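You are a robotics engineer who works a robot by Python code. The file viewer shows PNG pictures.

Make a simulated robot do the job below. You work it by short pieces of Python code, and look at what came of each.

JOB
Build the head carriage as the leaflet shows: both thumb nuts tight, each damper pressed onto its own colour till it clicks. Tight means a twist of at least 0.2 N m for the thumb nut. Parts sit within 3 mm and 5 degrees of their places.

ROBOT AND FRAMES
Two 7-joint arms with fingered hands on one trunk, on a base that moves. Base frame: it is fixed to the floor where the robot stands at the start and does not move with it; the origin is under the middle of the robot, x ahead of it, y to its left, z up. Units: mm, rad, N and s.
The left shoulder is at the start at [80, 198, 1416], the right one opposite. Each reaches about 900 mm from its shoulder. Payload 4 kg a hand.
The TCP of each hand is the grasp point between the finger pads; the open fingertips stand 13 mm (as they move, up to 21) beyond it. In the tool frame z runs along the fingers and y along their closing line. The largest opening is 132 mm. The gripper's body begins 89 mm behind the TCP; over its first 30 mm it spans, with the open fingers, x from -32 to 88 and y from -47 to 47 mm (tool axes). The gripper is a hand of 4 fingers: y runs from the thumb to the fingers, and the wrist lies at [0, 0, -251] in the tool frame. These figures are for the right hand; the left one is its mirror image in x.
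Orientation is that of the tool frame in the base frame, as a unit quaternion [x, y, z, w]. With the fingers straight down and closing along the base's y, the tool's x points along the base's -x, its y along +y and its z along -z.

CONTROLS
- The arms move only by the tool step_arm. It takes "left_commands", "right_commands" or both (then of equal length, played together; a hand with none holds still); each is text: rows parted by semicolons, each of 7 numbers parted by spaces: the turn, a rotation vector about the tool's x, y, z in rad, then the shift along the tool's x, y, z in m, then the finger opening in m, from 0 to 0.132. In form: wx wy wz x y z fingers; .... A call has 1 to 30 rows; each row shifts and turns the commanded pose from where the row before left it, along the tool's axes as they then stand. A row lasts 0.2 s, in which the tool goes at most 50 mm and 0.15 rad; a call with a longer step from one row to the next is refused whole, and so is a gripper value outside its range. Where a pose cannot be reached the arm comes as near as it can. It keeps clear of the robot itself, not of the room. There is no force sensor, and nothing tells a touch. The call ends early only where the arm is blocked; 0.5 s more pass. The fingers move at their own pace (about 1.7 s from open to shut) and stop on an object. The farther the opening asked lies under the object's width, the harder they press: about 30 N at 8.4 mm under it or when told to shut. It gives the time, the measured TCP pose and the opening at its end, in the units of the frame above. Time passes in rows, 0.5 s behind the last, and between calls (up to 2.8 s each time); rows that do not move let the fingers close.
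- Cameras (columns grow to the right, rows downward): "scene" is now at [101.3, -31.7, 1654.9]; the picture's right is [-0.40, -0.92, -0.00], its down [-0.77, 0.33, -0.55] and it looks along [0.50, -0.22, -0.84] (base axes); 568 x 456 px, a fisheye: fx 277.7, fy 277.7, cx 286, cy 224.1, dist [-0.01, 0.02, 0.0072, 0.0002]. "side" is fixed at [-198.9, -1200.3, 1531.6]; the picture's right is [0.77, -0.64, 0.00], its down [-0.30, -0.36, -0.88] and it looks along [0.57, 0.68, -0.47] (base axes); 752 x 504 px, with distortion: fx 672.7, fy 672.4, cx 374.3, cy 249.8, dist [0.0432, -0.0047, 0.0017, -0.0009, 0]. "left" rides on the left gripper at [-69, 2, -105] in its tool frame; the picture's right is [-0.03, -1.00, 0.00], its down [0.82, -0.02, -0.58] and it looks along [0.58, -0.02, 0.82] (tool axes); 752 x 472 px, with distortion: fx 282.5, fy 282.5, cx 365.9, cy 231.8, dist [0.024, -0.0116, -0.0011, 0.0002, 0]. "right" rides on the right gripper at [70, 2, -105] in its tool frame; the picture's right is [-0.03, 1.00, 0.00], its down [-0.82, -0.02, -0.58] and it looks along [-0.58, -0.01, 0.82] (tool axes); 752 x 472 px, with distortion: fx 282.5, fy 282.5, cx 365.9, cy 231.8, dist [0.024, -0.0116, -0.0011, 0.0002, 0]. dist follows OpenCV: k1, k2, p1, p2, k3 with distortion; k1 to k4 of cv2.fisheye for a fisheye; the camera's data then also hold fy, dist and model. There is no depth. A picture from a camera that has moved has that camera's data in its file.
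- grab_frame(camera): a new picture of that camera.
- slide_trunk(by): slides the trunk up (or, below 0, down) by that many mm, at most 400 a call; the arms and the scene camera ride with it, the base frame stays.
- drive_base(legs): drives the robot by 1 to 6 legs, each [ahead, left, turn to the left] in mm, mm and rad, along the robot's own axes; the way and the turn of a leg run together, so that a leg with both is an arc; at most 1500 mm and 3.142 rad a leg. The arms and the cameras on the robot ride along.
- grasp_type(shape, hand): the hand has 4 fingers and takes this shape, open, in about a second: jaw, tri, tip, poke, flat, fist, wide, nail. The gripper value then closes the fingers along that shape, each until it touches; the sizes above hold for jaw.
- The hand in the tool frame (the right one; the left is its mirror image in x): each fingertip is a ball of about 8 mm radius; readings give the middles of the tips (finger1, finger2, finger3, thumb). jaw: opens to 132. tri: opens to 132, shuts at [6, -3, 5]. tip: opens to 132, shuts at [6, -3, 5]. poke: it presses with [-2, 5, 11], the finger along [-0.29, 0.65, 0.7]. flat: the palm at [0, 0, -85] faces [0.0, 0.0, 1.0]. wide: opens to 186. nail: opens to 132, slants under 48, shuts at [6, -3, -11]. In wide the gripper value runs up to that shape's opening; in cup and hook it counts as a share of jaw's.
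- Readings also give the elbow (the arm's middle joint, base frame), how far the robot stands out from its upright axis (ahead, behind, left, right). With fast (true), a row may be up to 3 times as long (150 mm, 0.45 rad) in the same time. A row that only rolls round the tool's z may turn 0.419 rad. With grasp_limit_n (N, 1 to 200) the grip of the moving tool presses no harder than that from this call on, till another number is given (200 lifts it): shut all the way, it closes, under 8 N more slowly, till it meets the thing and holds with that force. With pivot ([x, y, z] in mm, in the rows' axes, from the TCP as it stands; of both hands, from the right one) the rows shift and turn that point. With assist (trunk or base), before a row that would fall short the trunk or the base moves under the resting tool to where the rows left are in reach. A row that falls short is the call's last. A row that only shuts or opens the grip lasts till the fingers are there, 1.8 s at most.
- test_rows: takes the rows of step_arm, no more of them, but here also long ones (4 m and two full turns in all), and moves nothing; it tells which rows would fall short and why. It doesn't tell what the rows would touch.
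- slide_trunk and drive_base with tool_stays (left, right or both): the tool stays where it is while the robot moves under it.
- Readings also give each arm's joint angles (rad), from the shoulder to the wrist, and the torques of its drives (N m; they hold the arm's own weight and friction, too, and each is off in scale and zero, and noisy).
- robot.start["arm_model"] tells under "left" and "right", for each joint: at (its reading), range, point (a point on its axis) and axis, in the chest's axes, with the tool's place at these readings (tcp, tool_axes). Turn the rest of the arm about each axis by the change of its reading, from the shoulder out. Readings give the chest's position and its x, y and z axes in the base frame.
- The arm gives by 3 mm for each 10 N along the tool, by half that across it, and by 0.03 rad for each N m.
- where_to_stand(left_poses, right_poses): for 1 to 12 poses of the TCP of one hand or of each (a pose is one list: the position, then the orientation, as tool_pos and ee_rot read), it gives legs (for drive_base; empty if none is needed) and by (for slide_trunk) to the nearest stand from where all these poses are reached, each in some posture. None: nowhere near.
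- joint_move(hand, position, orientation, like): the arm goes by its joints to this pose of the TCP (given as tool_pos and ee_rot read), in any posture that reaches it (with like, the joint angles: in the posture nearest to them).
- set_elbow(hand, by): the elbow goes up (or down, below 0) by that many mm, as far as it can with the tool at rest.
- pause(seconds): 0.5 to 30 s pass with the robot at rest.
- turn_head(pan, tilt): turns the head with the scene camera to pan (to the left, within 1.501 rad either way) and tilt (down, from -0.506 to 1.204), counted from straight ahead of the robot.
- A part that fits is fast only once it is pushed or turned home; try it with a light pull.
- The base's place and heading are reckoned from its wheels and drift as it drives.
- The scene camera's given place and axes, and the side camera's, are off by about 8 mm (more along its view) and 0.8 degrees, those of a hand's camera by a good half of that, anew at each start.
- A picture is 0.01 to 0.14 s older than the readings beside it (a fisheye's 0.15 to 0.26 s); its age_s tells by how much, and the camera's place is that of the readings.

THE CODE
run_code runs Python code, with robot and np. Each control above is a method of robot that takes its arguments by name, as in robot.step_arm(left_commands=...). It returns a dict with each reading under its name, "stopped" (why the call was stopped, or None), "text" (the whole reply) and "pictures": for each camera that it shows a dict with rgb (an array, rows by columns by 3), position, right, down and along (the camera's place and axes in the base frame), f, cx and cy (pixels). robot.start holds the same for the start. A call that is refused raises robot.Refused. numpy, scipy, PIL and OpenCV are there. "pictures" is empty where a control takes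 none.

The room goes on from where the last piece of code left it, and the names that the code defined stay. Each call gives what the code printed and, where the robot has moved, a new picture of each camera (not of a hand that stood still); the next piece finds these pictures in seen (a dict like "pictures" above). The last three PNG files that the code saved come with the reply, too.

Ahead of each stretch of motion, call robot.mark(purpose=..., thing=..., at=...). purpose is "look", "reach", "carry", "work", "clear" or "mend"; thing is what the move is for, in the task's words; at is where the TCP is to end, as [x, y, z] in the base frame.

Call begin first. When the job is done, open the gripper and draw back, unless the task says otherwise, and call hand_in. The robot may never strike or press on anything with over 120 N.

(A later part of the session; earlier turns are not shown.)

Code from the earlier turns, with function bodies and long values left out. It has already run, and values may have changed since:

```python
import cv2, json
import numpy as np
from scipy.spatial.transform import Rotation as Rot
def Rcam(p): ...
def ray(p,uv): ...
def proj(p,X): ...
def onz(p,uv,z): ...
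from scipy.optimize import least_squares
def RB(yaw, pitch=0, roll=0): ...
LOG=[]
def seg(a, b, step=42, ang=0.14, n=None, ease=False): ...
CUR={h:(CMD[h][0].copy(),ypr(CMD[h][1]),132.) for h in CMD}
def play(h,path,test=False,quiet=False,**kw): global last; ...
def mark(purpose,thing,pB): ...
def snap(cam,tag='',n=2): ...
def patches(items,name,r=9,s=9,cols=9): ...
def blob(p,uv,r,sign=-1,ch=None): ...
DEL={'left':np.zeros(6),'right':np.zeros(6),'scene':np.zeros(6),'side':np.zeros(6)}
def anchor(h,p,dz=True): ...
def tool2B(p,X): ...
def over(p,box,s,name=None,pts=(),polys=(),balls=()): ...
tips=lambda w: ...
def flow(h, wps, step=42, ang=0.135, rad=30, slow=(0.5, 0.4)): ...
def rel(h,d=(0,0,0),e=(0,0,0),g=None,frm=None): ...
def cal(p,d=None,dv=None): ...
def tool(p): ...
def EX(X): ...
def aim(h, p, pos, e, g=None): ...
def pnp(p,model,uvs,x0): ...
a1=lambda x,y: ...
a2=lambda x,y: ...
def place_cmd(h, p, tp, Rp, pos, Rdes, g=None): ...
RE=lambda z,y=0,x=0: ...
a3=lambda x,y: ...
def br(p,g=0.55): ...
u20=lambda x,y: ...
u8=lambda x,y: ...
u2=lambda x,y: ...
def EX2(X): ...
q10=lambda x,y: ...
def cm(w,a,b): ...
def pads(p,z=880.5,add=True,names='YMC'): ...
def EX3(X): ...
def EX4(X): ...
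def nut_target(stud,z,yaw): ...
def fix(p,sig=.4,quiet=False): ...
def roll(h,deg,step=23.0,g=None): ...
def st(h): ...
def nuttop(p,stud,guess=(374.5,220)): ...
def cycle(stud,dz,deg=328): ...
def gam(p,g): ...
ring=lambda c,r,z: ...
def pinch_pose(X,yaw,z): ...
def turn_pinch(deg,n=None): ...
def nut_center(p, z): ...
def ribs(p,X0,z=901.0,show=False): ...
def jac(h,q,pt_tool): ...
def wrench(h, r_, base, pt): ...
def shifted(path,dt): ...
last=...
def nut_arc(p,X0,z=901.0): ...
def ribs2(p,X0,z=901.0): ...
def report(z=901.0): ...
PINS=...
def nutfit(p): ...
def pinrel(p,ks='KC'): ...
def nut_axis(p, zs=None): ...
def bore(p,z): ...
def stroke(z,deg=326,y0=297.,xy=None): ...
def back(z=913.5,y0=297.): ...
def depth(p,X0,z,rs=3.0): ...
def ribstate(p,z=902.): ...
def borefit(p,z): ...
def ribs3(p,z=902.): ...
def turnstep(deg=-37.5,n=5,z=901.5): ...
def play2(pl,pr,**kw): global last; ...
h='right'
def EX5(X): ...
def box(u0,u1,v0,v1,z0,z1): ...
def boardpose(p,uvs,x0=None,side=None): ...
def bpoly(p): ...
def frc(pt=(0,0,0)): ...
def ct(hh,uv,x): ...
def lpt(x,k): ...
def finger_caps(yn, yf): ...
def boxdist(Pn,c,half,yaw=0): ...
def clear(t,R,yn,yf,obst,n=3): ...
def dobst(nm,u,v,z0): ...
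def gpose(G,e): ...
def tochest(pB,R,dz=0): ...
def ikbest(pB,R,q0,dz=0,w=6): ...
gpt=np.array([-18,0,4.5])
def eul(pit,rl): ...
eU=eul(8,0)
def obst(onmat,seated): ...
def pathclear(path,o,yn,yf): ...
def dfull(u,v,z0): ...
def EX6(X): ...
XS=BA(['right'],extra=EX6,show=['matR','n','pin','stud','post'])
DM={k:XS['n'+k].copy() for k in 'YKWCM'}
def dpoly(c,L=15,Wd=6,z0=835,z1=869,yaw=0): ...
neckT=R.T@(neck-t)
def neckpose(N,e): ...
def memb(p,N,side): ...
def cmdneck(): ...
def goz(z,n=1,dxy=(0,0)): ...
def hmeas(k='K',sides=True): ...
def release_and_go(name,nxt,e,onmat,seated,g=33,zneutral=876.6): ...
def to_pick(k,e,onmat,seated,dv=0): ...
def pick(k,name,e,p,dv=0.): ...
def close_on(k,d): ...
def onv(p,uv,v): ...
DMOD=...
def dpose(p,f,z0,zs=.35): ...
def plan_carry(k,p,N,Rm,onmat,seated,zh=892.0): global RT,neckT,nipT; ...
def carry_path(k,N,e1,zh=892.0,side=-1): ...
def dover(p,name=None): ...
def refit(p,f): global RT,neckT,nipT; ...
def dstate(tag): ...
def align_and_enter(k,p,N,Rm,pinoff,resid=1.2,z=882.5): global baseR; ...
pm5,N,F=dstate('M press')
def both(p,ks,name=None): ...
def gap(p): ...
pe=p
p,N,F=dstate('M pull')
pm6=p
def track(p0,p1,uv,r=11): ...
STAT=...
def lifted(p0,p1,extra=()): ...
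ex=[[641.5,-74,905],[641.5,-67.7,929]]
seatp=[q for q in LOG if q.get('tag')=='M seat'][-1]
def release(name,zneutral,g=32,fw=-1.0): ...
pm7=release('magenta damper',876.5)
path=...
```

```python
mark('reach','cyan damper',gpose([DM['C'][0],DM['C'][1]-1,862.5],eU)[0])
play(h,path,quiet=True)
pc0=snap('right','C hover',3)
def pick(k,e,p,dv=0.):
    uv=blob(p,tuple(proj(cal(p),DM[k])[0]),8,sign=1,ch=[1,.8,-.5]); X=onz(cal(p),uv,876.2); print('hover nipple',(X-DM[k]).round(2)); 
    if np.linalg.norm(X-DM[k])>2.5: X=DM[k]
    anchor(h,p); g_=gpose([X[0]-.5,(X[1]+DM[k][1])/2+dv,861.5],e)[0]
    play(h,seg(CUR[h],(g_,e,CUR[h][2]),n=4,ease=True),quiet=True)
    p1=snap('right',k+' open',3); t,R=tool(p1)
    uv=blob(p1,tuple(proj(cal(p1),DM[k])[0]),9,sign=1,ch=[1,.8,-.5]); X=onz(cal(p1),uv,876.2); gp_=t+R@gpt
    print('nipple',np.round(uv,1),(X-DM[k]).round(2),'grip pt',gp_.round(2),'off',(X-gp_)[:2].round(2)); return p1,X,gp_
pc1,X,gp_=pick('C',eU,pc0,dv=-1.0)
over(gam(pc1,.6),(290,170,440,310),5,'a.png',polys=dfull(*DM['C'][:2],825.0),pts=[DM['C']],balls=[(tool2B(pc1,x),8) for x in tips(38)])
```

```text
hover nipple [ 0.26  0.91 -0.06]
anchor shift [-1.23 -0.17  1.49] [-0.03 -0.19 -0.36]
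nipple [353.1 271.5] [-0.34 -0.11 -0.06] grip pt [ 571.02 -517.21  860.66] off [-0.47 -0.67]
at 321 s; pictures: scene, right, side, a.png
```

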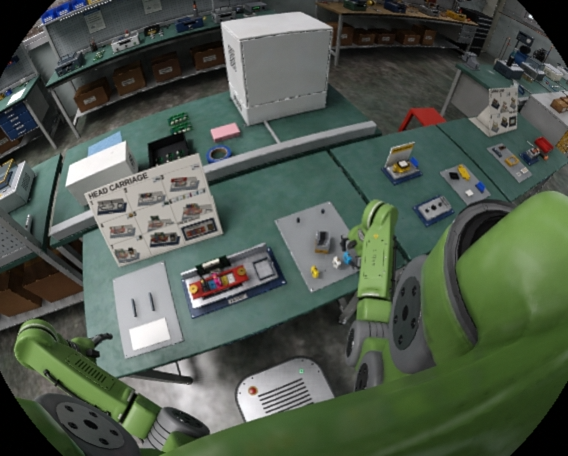

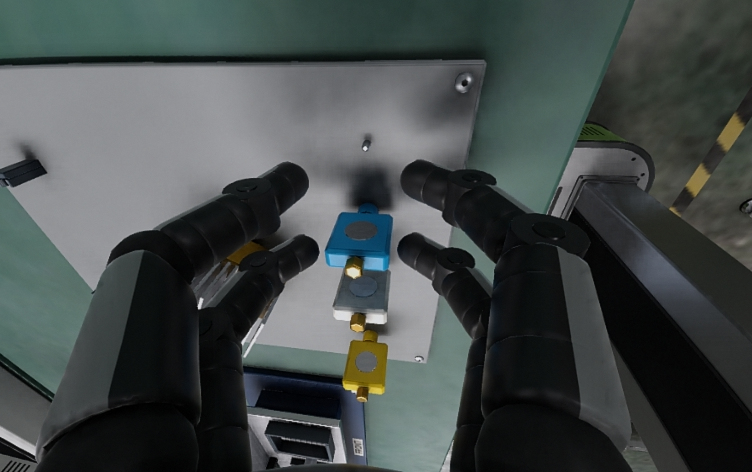

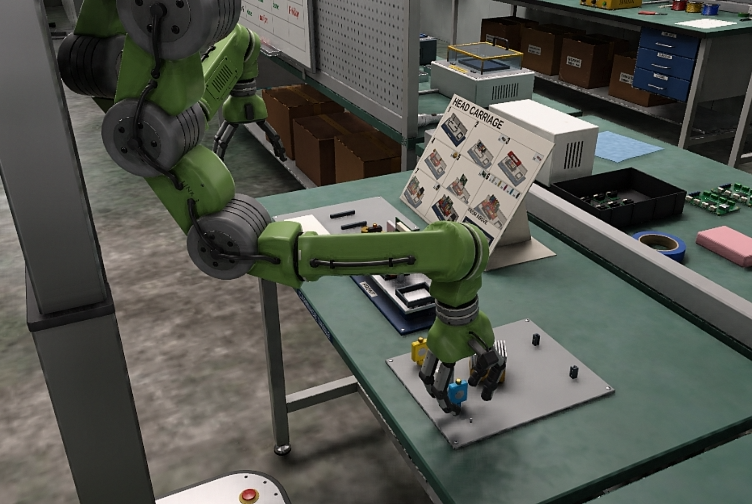

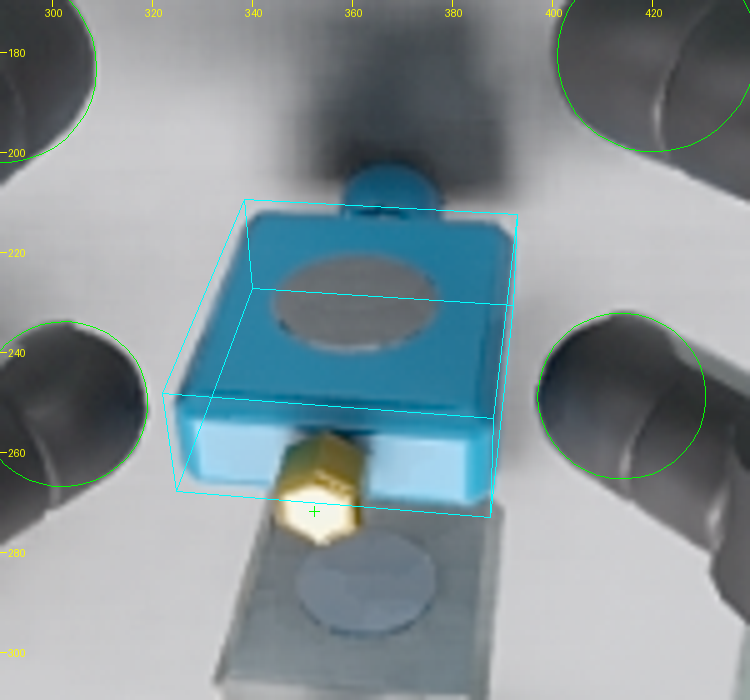

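```python
pc2=close_on('C',(-0.4,-1.5,1.3))
t,R=tool(pc2); print('grip pt',t+R@gpt)
over(gam(pc2,.6),(310,185,410,290),8,'a.png',pts=[DM['C'],[DM['C'][0],DM['C'][1]-6,825],[DM['C'][0],DM['C'][1]-6.2,853]])
```

```text
t 326.7 pos [ 570.09 -537.22  866.6 ] dz -0.7 yawerr 0.05 j7 -1.236 tq [-0.07, 6.6, 12.04, 8.2, 0.29, -0.17, 0.06] w 9.0 
   tips [[17.7, 5.6, 3.1], [-17.5, 21.1, 4.1], [-18.0, -19.2, 4.1], [19.1, -4.2, 2.8]]
grip pt [ 570.72 -519.11  861.97]
at 327 s; pictures: scene, right, side, a.png
```

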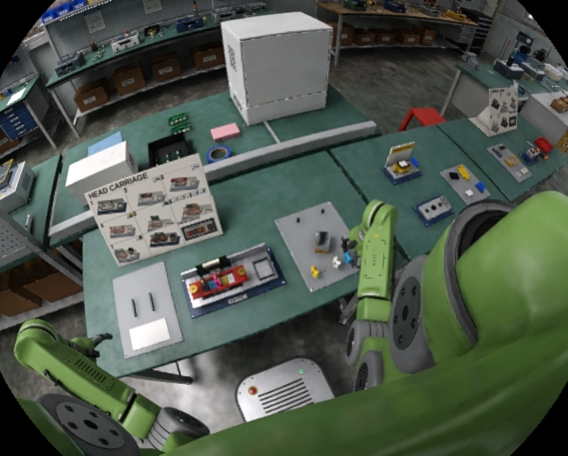

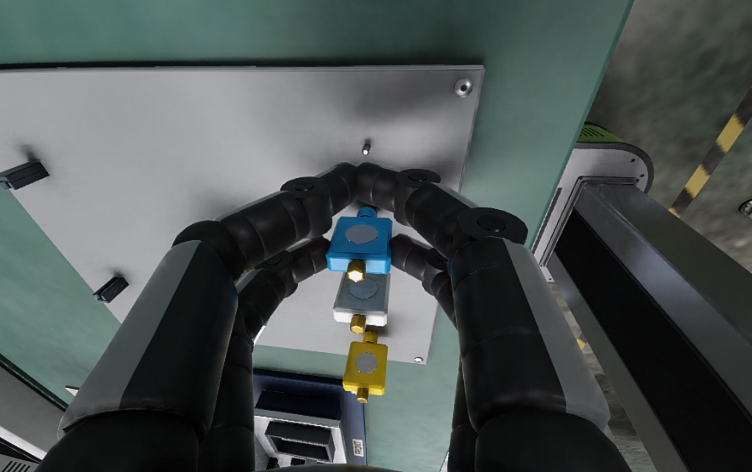

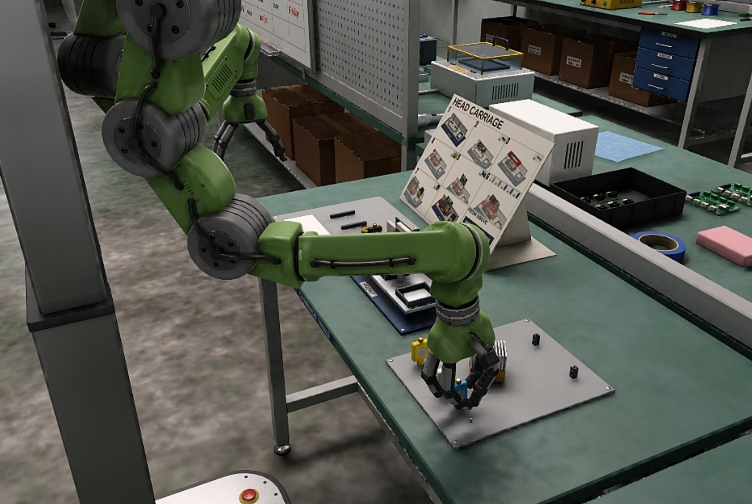

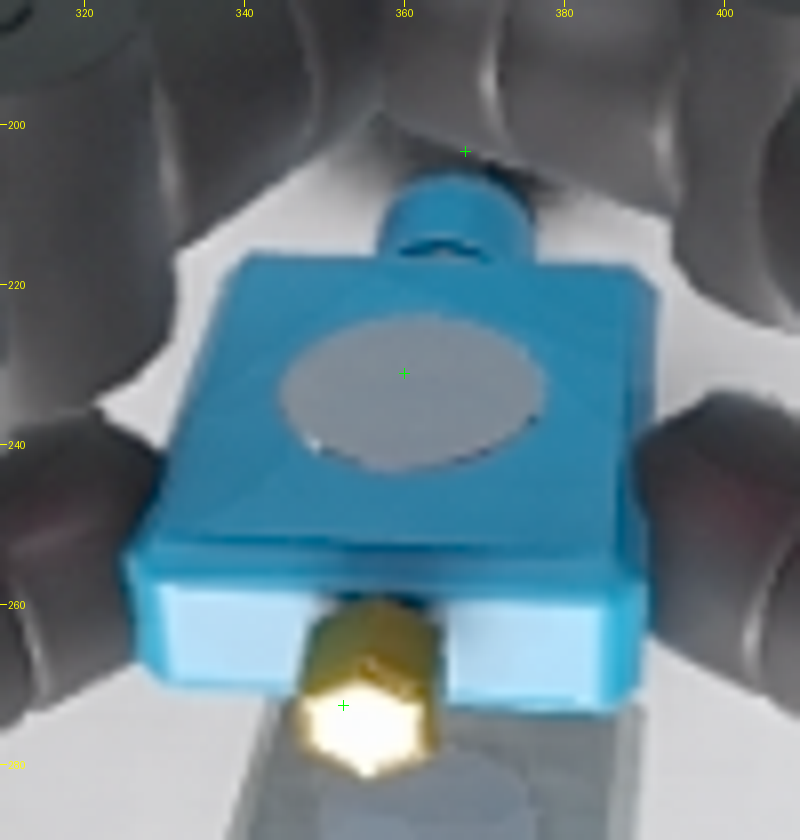

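```python
Nc,Rm=dpose(pc2,{'nip':(355.4,275.2),'mem':(360.9,233.4),'neck':(366.6,205.7),'ln':(329.5,257.3),'rn':(385,260),'rf':(385,272.8),'lf':(330.8,269.8)},825.5,.5)
wps,e1=plan_carry('C',pc2,Nc,Rm,'YW','KM')
e0=CUR[h][1]; pn=np.array(PINS['C'])
path=flow(h,[(neckpose([Nc[0],Nc[1],892],e0),e0,0),(neckpose([628,-200,942],e1),e1,0),(neckpose([pn[0],pn[1],937],e1),e1,0)],rad=25,step=42,slow=(.25,.35))
print(pathclear(path,obst('YW','KM'),4,19.5)); print(np.array([p+RB(*e)@neckT for p,e,g in path]).round(0).tolist())
mark('carry','cyan damper',neckpose([641.5,pn[1],878.5],e1))
play(h,path,quiet=True)
pc3=snap('right','C over',3); t,R=tool(pc3); print('neck',t+R@neckT)
def lmk(p,names):
    L={'pinY':PINS['Y'],'pinW':PINS['W'],'pinM':PINS['M'],'nutR':[641.5,-185.9,901],'nipK':[641.55,PINS['K'][1],930],'nipM':[641.55,PINS['M'][1],930],'nipC':[641.55,PINS['C'][1],930],'nipY':[641.55,PINS['Y'][1],930],'nutL':[641.5,-29.5,901],'blueBR':XS['blueBR'],'blueFR':XS['blueFR']}
    it=[(k,p,tuple(proj(cal(p),L[k])[0])) for k in names]; patches(it,'b.png',r=11,s=10,cols=5); return it,[np.array(L[k]) for k in names]
items,LM=lmk(pc3,['pinY','pinW','nutR'])
dover(pc3,'a.png')
```

```text
damper [ 571.22 -516.57  825.83    0.56   -2.1     0.56] +- [0.2 0.3 0.4 0.5 0.3 0.4] rms 0.51
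anchor shift [ 0.47  0.69 -0.88] [-0.02 -0.12  0.16]
place ypr [89.42  5.78 -0.47]
[((27.6, 'W', 'far1dist'), 0), ((36.0, 'Mseatnip', 'far1dist'), 12)]
[[571.0, -517.0, 836.0], [571.0, -516.0, 876.0], [577.0, -485.0, 897.0], [584.0, -446.0, 903.0], [591.0, -407.0, 909.0], [598.0, -368.0, 915.0], [605.0, -329.0, 922.0], [612.0, -290.0, 928.0], [619.0, -251.0, 934.0], [626.0, -211.0, 940.0], [631.0, -172.0, 941.0], [636.0, -132.0, 939.0], [640.0, -102.0, 938.0], [642.0, -88.0, 937.0]]
neck [643.02 -88.91 938.93]
at 331 s; pictures: scene, right, side, b.png, a.png
```

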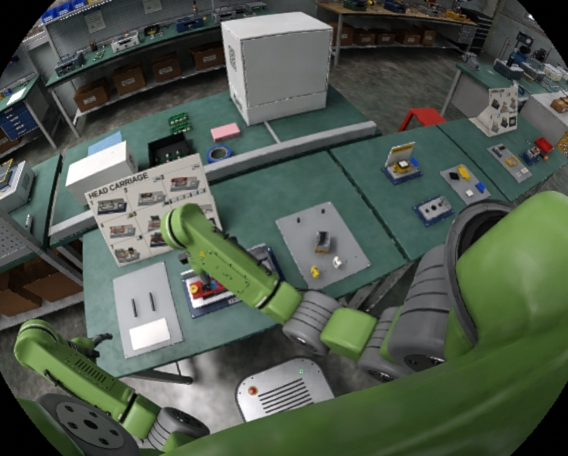

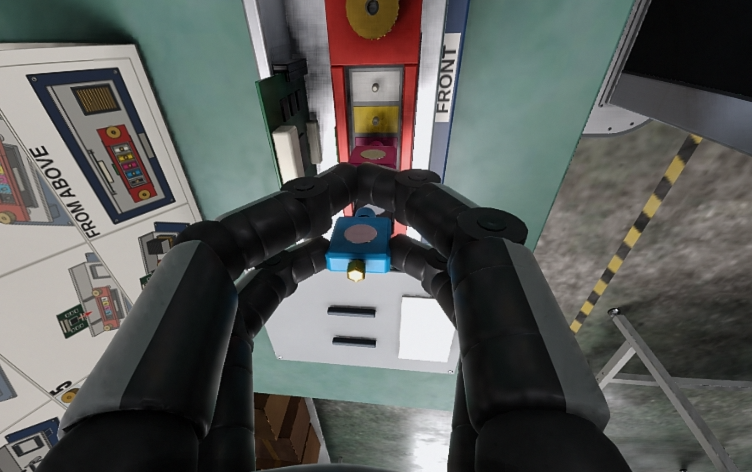

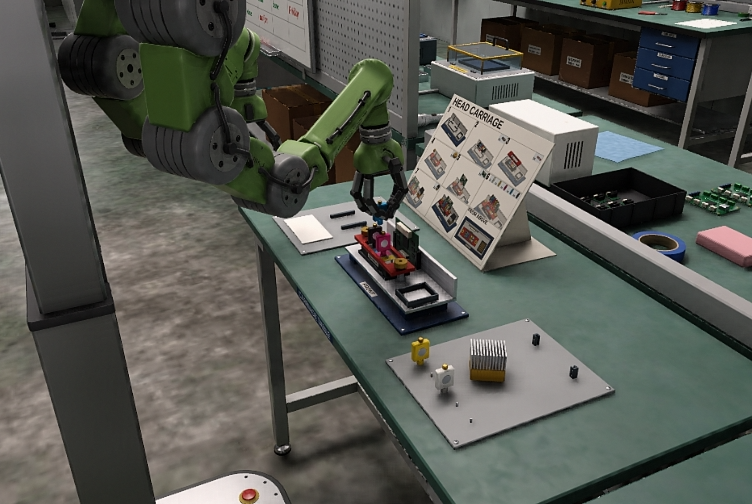

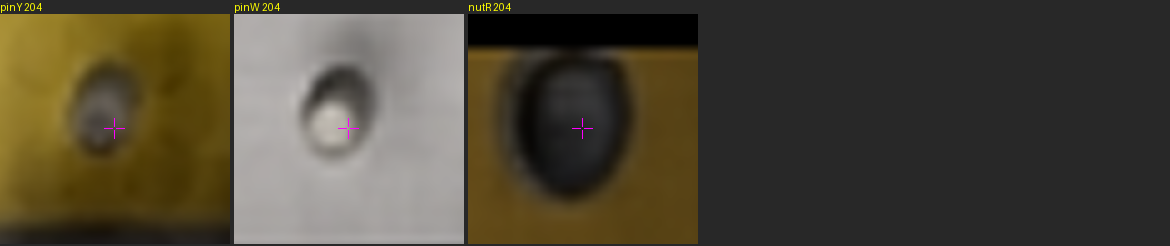

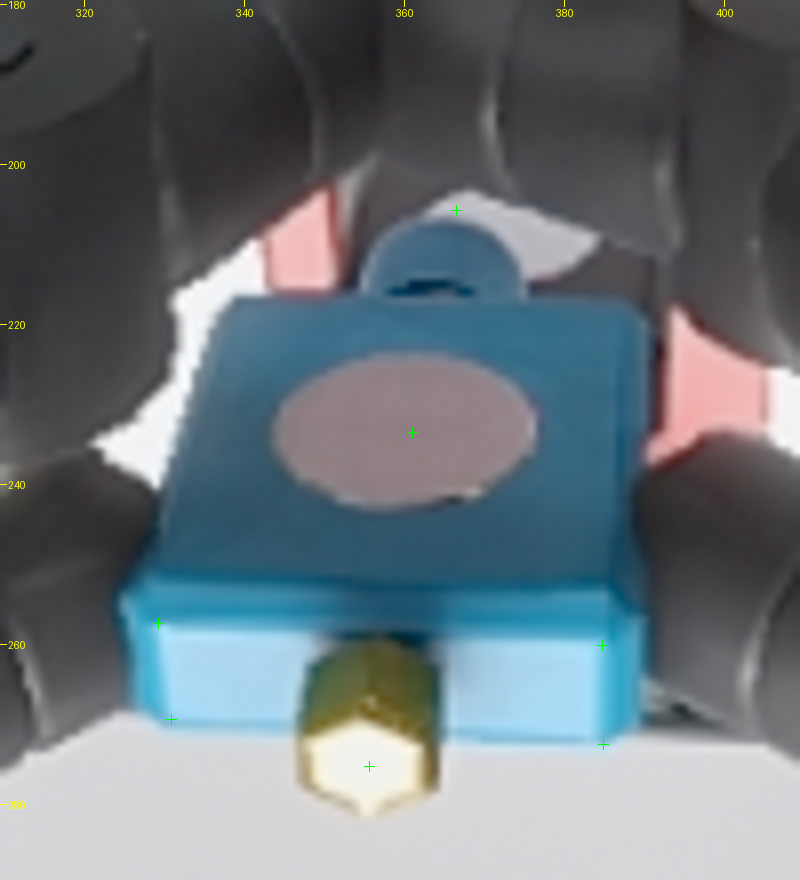

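```python
N,Rm=refit(pc3,{'nip':(355.3,275.2),'mem':(360.1,233.3),'neck':(365,206.7),'ln':(329.3,257.3),'rn':(384.8,259),'rf':(384.8,272),'lf':(330.5,270.2)})
def loff(p,items,LM,ds): 
    o=np.array([onz(cal(p),np.array(it[2])+d,X[2])-X for it,X,d in zip(items,LM,ds) if d is not None]); print('landmark offsets',o.round(2).tolist()); return o.mean(0)
po_=loff(pc3,items,LM,[(-1.5,0),(-1.7,-.3),None])
Rdes=Rot.from_euler('y',-1.2,degrees=True).as_matrix(); tg_=np.array(PINS['C'])+po_
a=place_cmd(h,pc3,N,Rm,[tg_[0],tg_[1],932],Rdes); b=rel(h,(0,0,890.5-932),frm=a); print(a)
ts=b[0]+[0,0,878.6-890.5]-CUR[h][0]+tool(pc3)[0]-po_; print(clear(ts,RB(*b[1]),4,19.5,obst('','KM'),4))
play(h,[a]+seg(a,b,n=4,ease=True),quiet=True); baseR=np.array(last['right_joint torques'])
pc4,N,F=dstate('C near')
items,LM=lmk(pc4,['pinW','nutR','nipK']); dover(pc4,'a.png')
```

```text
damper [643.9  -88.32 939.05   0.46  -1.06   1.13] +- [0.2 0.3 0.3 0.5 0.3 0.3] rms 0.74
landmark offsets [[0.99, -0.01, 0.0], [1.05, -0.18, 0.0]]
(array([ 640.11, -106.58,  971.11]), array([88.93,  5.92, -1.65]), 0)
[(0.2, 'conn', 'far-1mid'), (1.5, 'conn', 'far-1dist'), (3.5, 'Mseat', 'near1dist'), (3.8, 'Mseat', 'near-1dist')]
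C near t 334.9 neck [641.4 -87.  891. ] cmd [641.1 -86.6 888.6] F [0. 0. 0.] mem shift px [-2.2 -0.2] tips [[-18.4, 19.5, 3.7], [-18.0, -19.2, 4.1]]
at 335 s; pictures: scene, right, side, b.png, a.png
```

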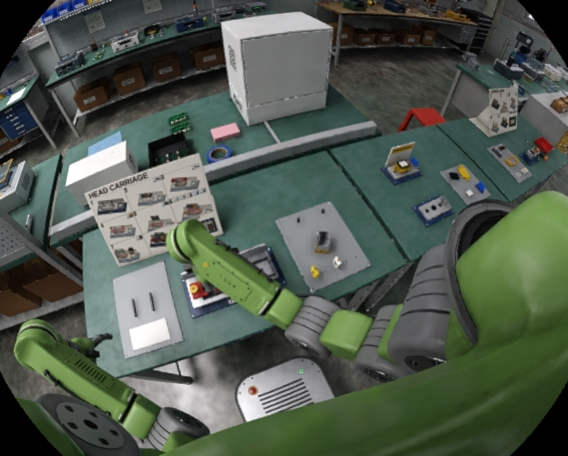

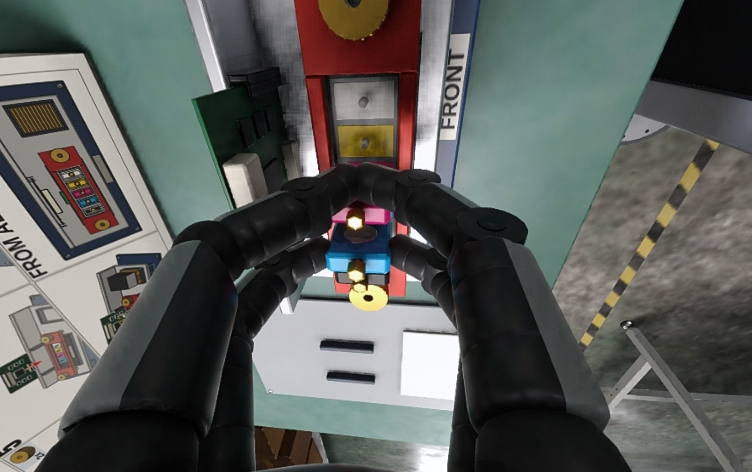

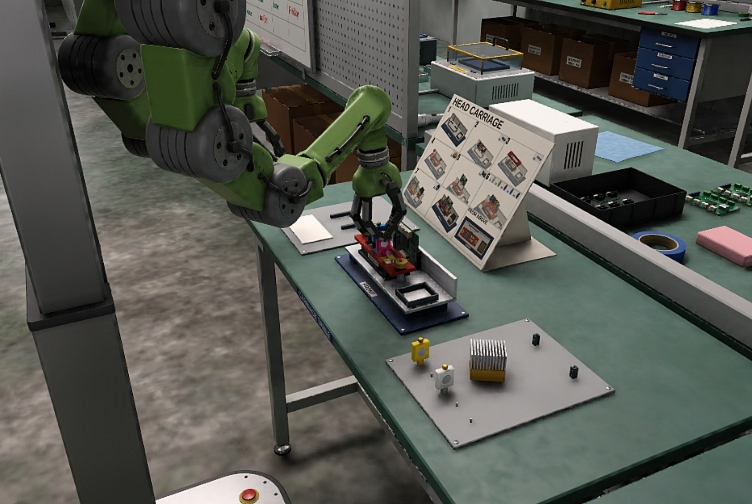

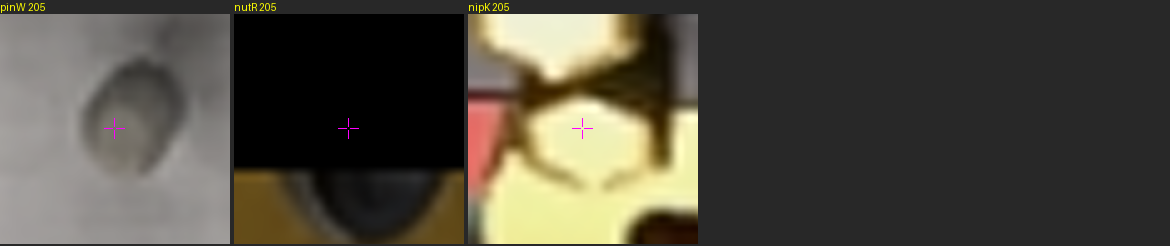

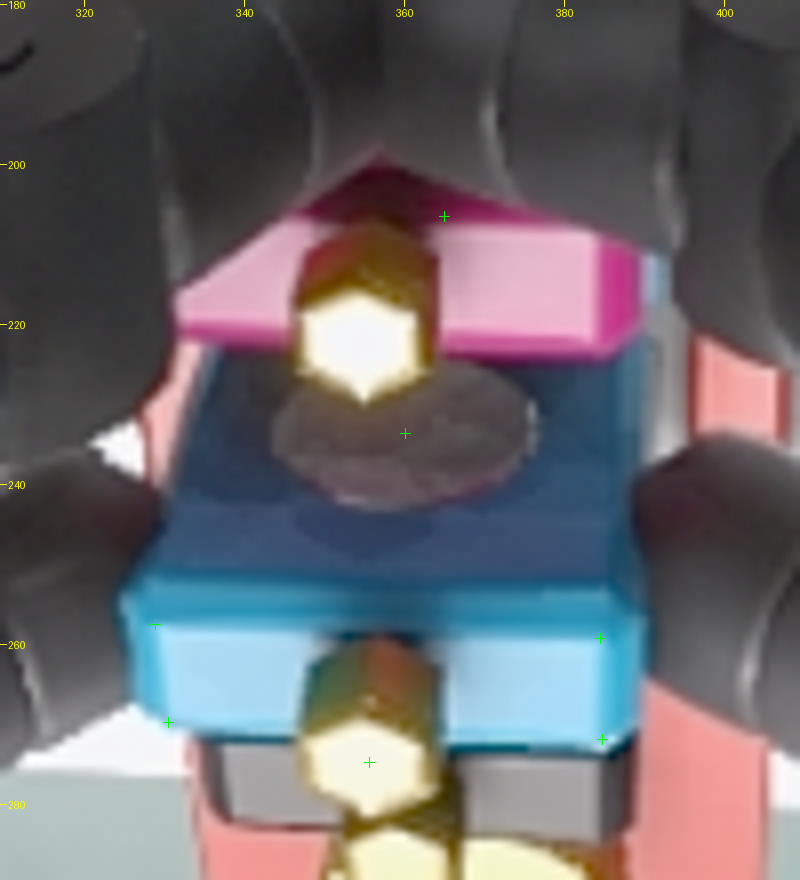

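```python
goz(880,n=2); p,N,F=dstate('C on')
if abs(F[2])<5 and N[2]<884:
    mark('work','cyan damper',CUR[h][0]+[0,0,-4])
    goz(875.3,n=1); pseat,N,F=dstate('C seat')
    goz(866,n=2); pc5,N,F=dstate('C press')
    both(pc5,'C','a.png')
```

```text
C on t 337.9 neck [641.4 -86.2 881.6] cmd [641.1 -86.6 880. ] F [ 0.8  0.7 -0.4] mem shift px [-2.4 10.3] tips [[-18.4, 19.5, 3.7], [-18.0, -19.2, 4.1]]
C seat t 338.8 neck [641.4 -86.3 877.4] cmd [641.1 -86.6 875.3] F [ 1.  -0.1 -3.4] mem shift px [-3.  14.7] tips [[-18.4, 19.5, 3.7], [-18.0, -19.2, 4.1]]
C press t 339.8 neck [642.5 -85.9 875.5] cmd [641.1 -86.6 866. ] F [  2.8   1.8 -20.5] mem shift px [-3.5 16.6] tips [[-17.6, 19.6, 2.7], [-18.0, -19.2, 4.1]]
at 340 s; pictures: scene, right, side, a.png
```

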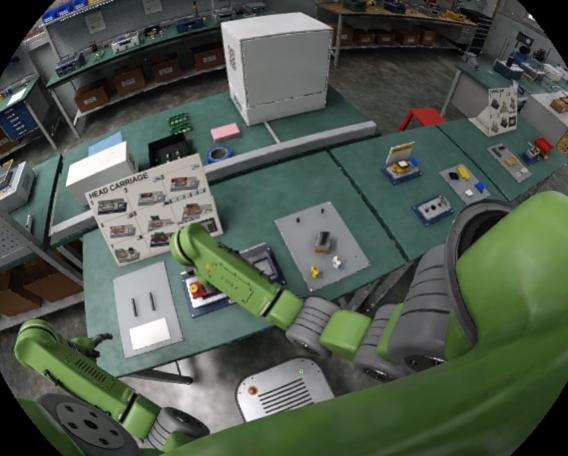

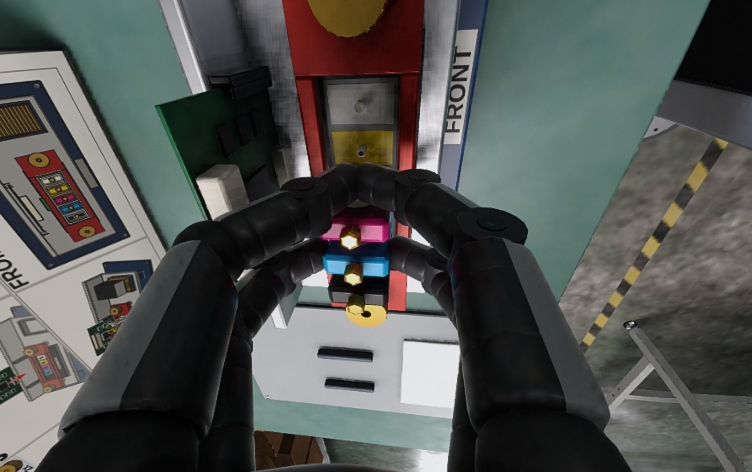

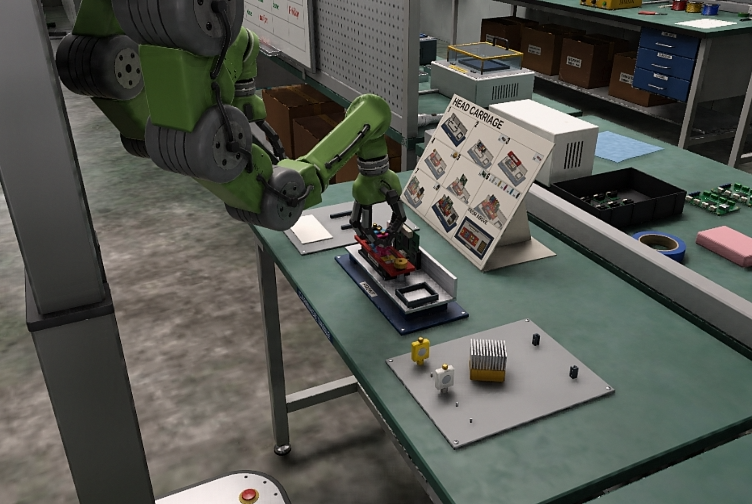

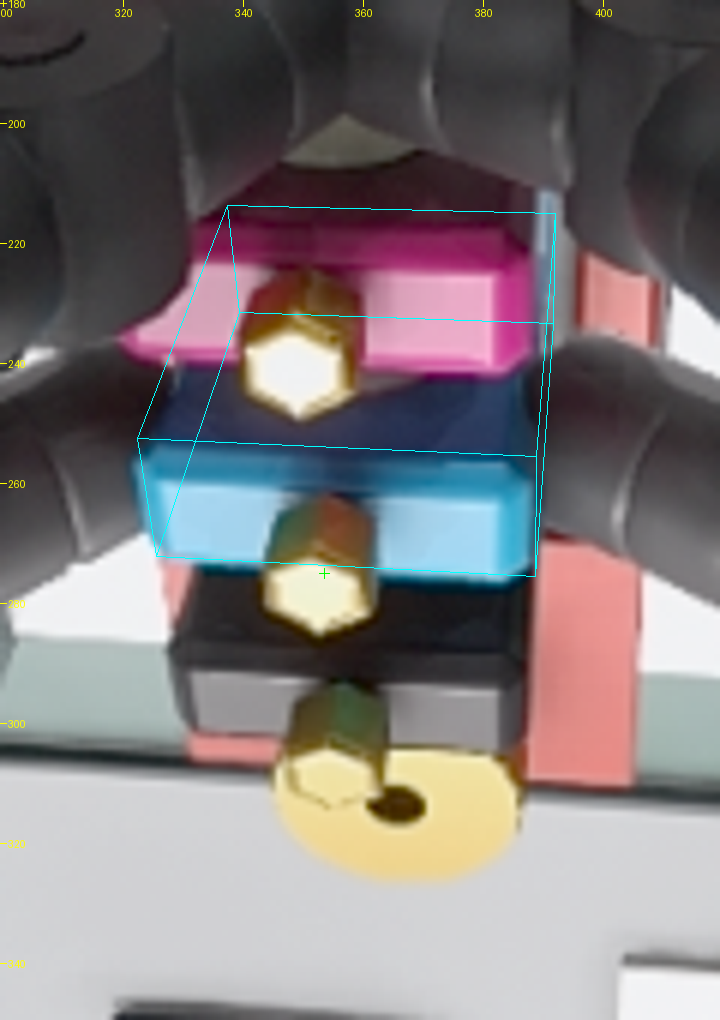

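```python
print([onz(cal(pc5),uv,930).round(2).tolist() for uv in ((349.3,241),(352.7,278.3),(355.5,308))])
def nipshift(p0,p1,k,others):
    c0=cal(p0); out={}
    for j in [k]+list(others):
        uv=proj(c0,[641.55,PINS[j][1],929.5])[0]; u1,cc=track(p0,p1,uv,r=9); X0=onz(c0,uv,929.5); out[j]=(onz(c0,u1,929.5)-X0)[1] if u1 is not None else np.nan
    o,d=ray(c0,proj(c0,[641.55,PINS[k][1],929.5])[0]); rise=(out[k]-np.mean([out[j] for j in others]))/(d[1]/-d[2])
    print('  apparent v shifts',{j:round(v,2) for j,v in out.items()},'rise of',k,round(rise,2)); return rise
goz(876.6,n=2); pe,N,F=dstate('C ease'); nipshift(pc5,pe,'C','KM')
goz(878.2,n=1); pc6,N,F=dstate('C pull'); nipshift(pc5,pc6,'C','KM'); nipshift(pe,pc6,'C','KM')
```

```text
[[641.64, -107.69, 930.0], [641.67, -87.57, 930.0], [641.66, -68.35, 930.0]]
C ease t 342.8 neck [643.  -86.8 877.4] cmd [641.1 -86.6 876.6] F [-1.  -2.1  0.8] mem shift px [-3.4 14.5] tips [[-18.0, 20.0, 4.1], [-18.0, -19.2, 4.1]]
  apparent v shifts {'C': np.float64(-1.48), 'K': np.float64(-1.24), 'M': np.float64(-1.18)} rise of C -0.28
C pull t 343.6 neck [642.5 -86.6 878.4] cmd [641.1 -86.6 878.2] F [-1.6 -3.9  4.7] mem shift px [-3.7 14. ] tips [[-18.0, 20.0, 4.1], [-18.0, -19.2, 4.1]]
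  apparent v shifts {'C': np.float64(-1.74), 'K': np.float64(-1.51), 'M': np.float64(-1.38)} rise of C -0.3
  apparent v shifts {'C': np.float64(-0.27), 'K': np.float64(-0.19), 'M': np.float64(-0.21)} rise of C -0.07
at 344 s; pictures: scene, side
```

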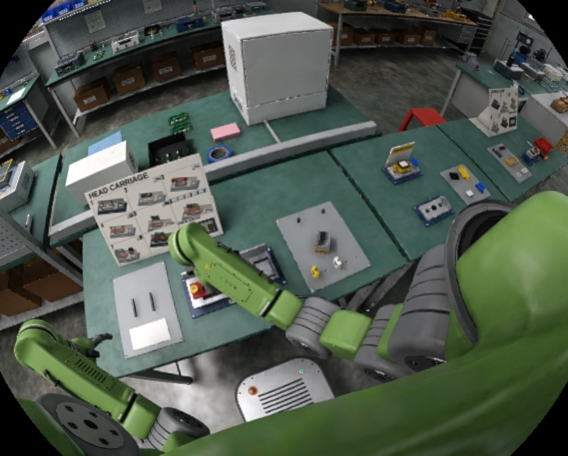

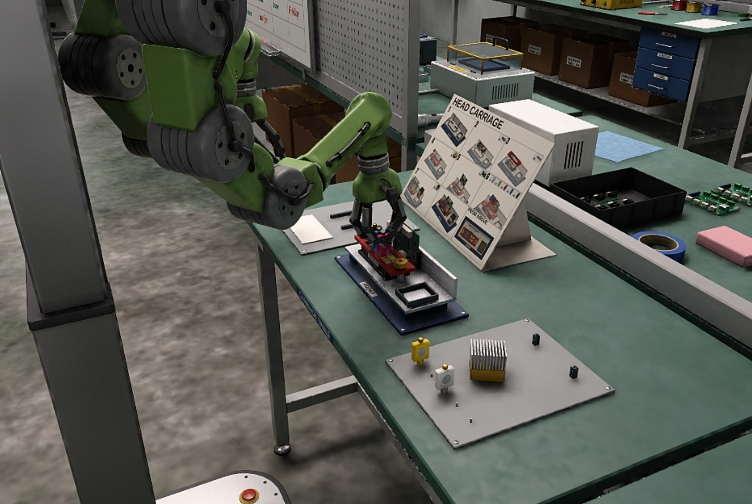

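```python
pc7=release('cyan damper',876.0)
if pc7:
    both(pc7,'KCM','b.png')
    path=to_pick('Y',eU,'YW','KMC')
    mark('reach','yellow damper',gpose([DM['Y'][0],DM['Y'][1],862.5],eU)[0])
    play(h,path,quiet=True); py0=snap('right','Y hover',3)
    def pick(k,e,p,dv=0.):
        uv=blob(p,tuple(proj(cal(p),DM[k])[0]),8,sign=1,ch=[1,.8,-.5] if k!='Y' else [.3,.3,1]); X=onz(cal(p),uv,876.2); print('hover nipple',(X-DM[k]).round(2))
        if np.linalg.norm(X-DM[k])>2: X=DM[k]
        anchor(h,p); g_=gpose([X[0]-.4,(X[1]+DM[k][1])/2+dv-.4,862.2],e)[0]
        play(h,seg(CUR[h],(g_,e,CUR[h][2]),n=4,ease=True),quiet=True)
        p1=snap('right',k+' open',3); t,R=tool(p1); gp_=t+R@gpt; print('grip pt',(gp_-[DM[k][0],DM[k][1],862.3]).round(2)); return p1,gp_
    py1,gp_=pick('Y',eU,py0)
    over(gam(py1,.6),(310,185,410,290),8,'a.png',pts=[np.array([DM['Y'][0],DM['Y'][1],825])+x for x in DMOD.values()])
```

```text
open tips [[17.9, 22.7, 6.0], [-18.1, 24.5, 5.0], [-18.0, -22.5, 5.3], [19.0, -23.8, 4.6]] 32.3
anchor shift [ 0.47 -0.22  1.96] [-0.21  0.21  0.05]
10 [((11.9, 'Y', 'far1dist'), 9), ((19.5, 'Mseatnip', 'far-1dist'), 0)]
hover nipple [0.46 0.1  0.18]
anchor shift [-0.03  0.24 -1.11] [-0.08 -0.19  0.06]
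grip pt [ 0.71 -0.41  0.21]
at 349 s; pictures: scene, right, side, b.png, a.png
```

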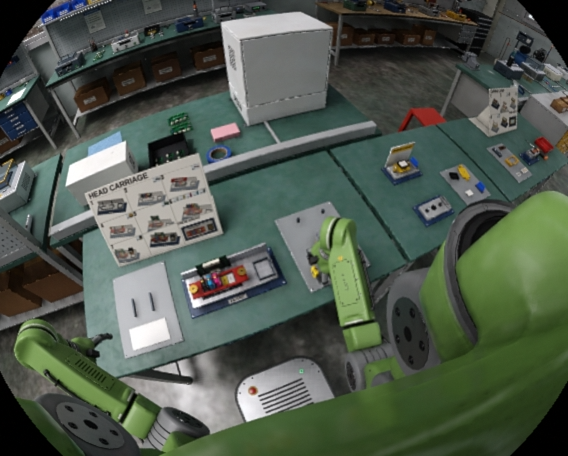

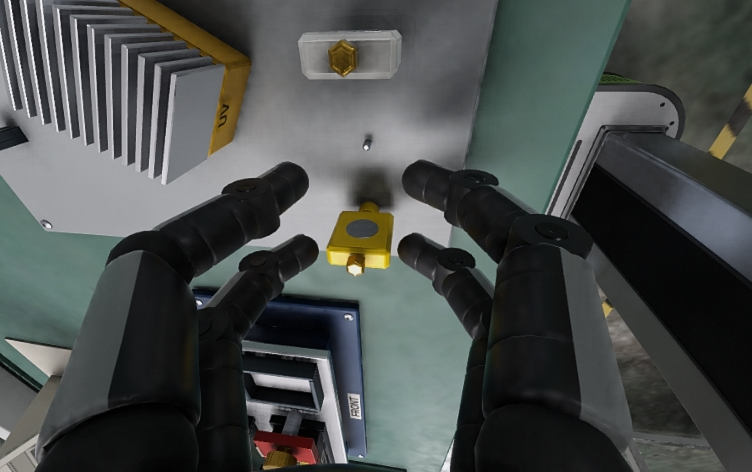

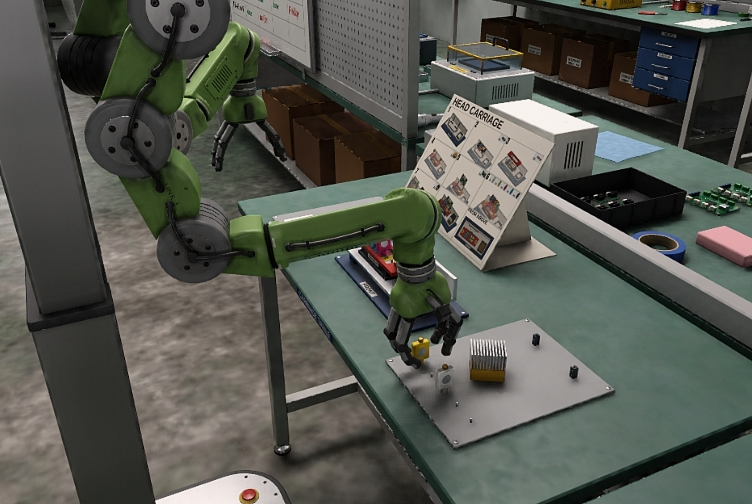

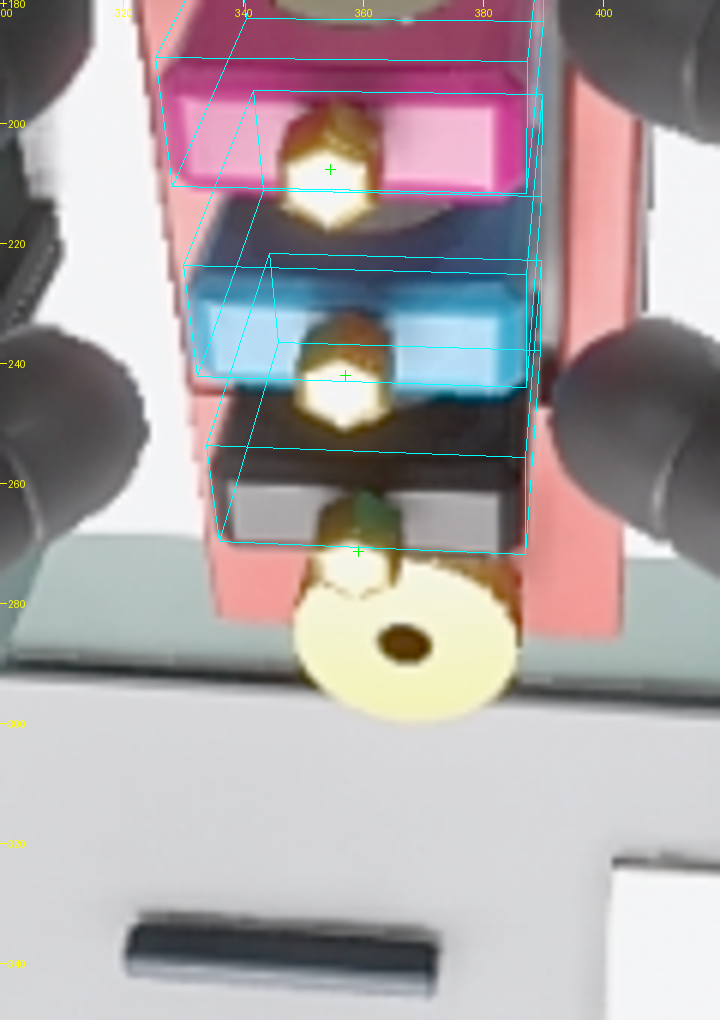

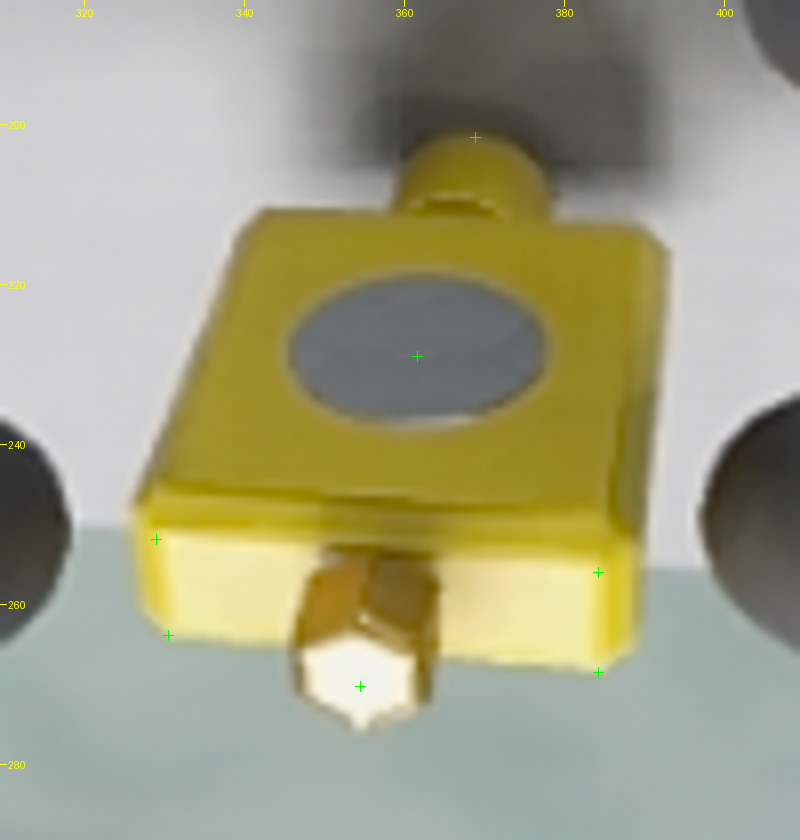

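```python
import inspect
mark('reach','yellow damper',CUR[h][0])
py2=close_on('Y',(0,0,0))
over(gam(py2,.6),(310,185,410,290),8,'a.png')
```

```text
t 354.9 pos [ 570.61 -416.7   866.7 ] dz 0.0 yawerr -0.12 j7 -0.878 tq [0.16, 4.71, 10.83, 8.61, 0.14, -0.34, 0.06] w 7.5 
   tips [[18.3, 5.7, 3.5], [-17.7, 21.4, 4.8], [-18.0, -19.4, 3.8], [18.9, -2.7, 3.5]]
at 355 s; pictures: scene, right, side, a.png
```

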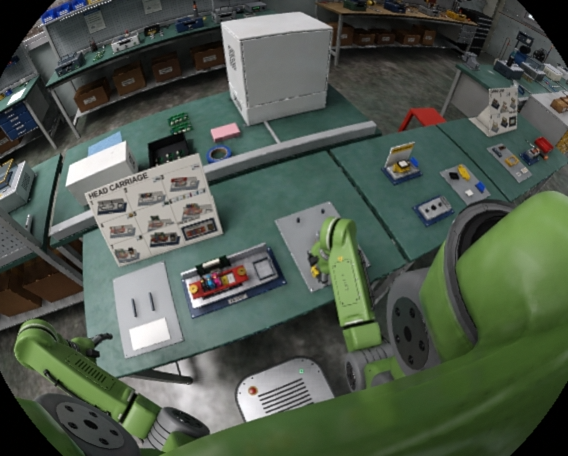

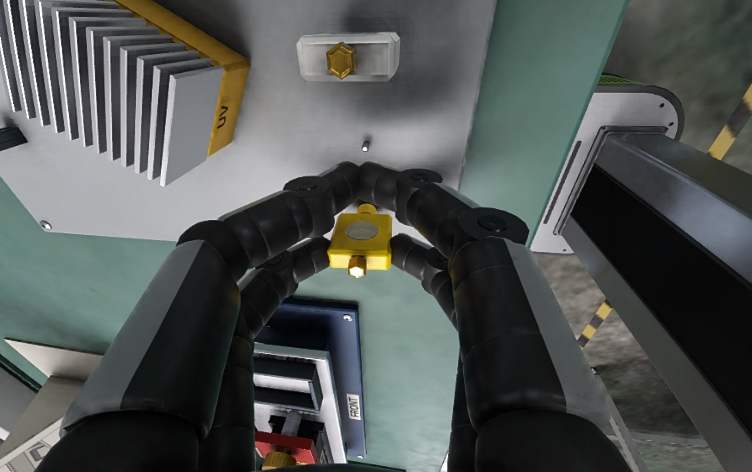

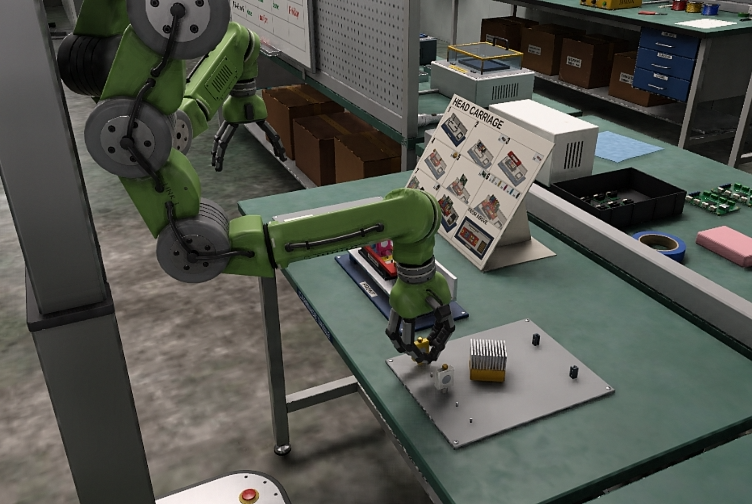

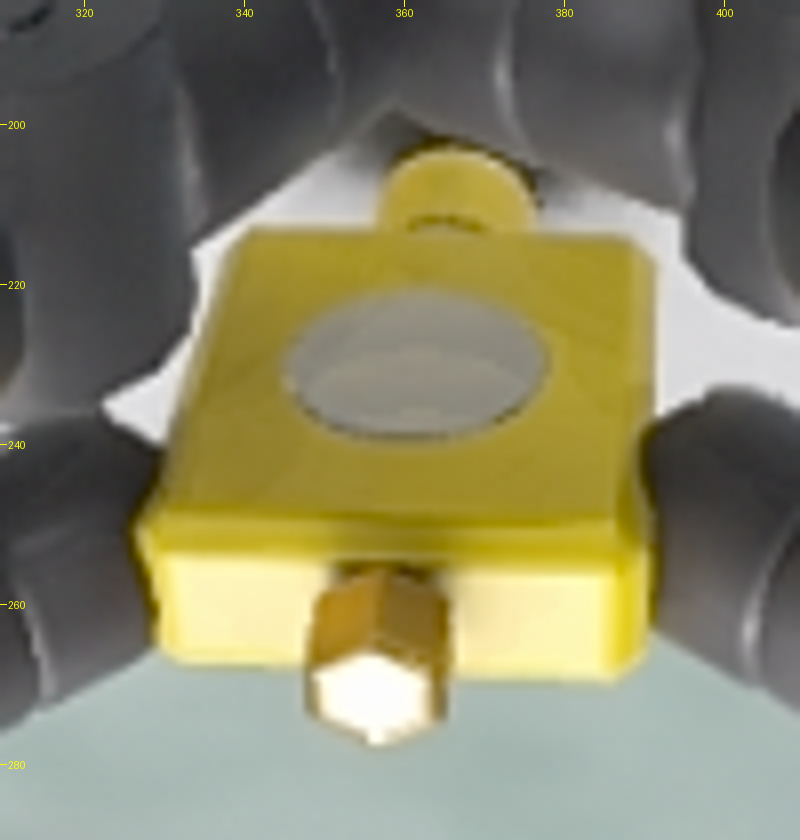

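```python
N,Rm=dpose(py2,{'nip':(356.5,271.6),'mem':(361.6,230.0),'neck':(366.2,202.8),'ln':(330.1,253.8),'rn':(386,256.1),'rf':(386.2,269.4),'lf':(331.5,266.9)},825.4,.5)
onmat=['W']; seated=['K','C','M']
wps,e1=plan_carry('Y',py2,N,Rm,onmat,seated)
path=carry_path('Y',N,e1); print(len(path),pathclear(path,obst(onmat,seated),4,19.5), neckT)
```

```text
damper [ 571.35 -397.16  826.06    0.4    -2.76    0.46] +- [0.2 0.3 0.4 0.5 0.3 0.4] rms 0.79
anchor shift [-0.36 -0.49  0.64] [-0.08 -0.25 -0.07]
place ypr [89.53  4.99 -0.58]
11 [((7.3, 'Mseat', 'far1dist'), 10), ((14.2, 'Mseat', 'far1dist'), 9)] [-18.9    4.33  41.  ]
at 355 s; pictures: none, as the robot has not moved
```

```python
mark('carry','yellow damper',path[-1][0])
play(h,path,quiet=True); st(h)
py3=snap('right','Y hover',3)
items,LM=lmk(py3,['pinW','nutR'])
dover(py3,'a.png')
```

```text
t 357.8 pos [ 639.93 -145.64  934.5 ] dz 1.1 yawerr 0.41 j7 -0.3 tq [0.33, 9.21, 13.27, 7.92, 0.03, -0.22, 0.01] w 7.5 
   tips [[18.3, 5.7, 3.5], [-17.7, 21.4, 4.8], [-18.0, -19.4, 3.8], [18.9, -2.7, 3.5]]
at 358 s; pictures: scene, right, side, b.png, a.png
```

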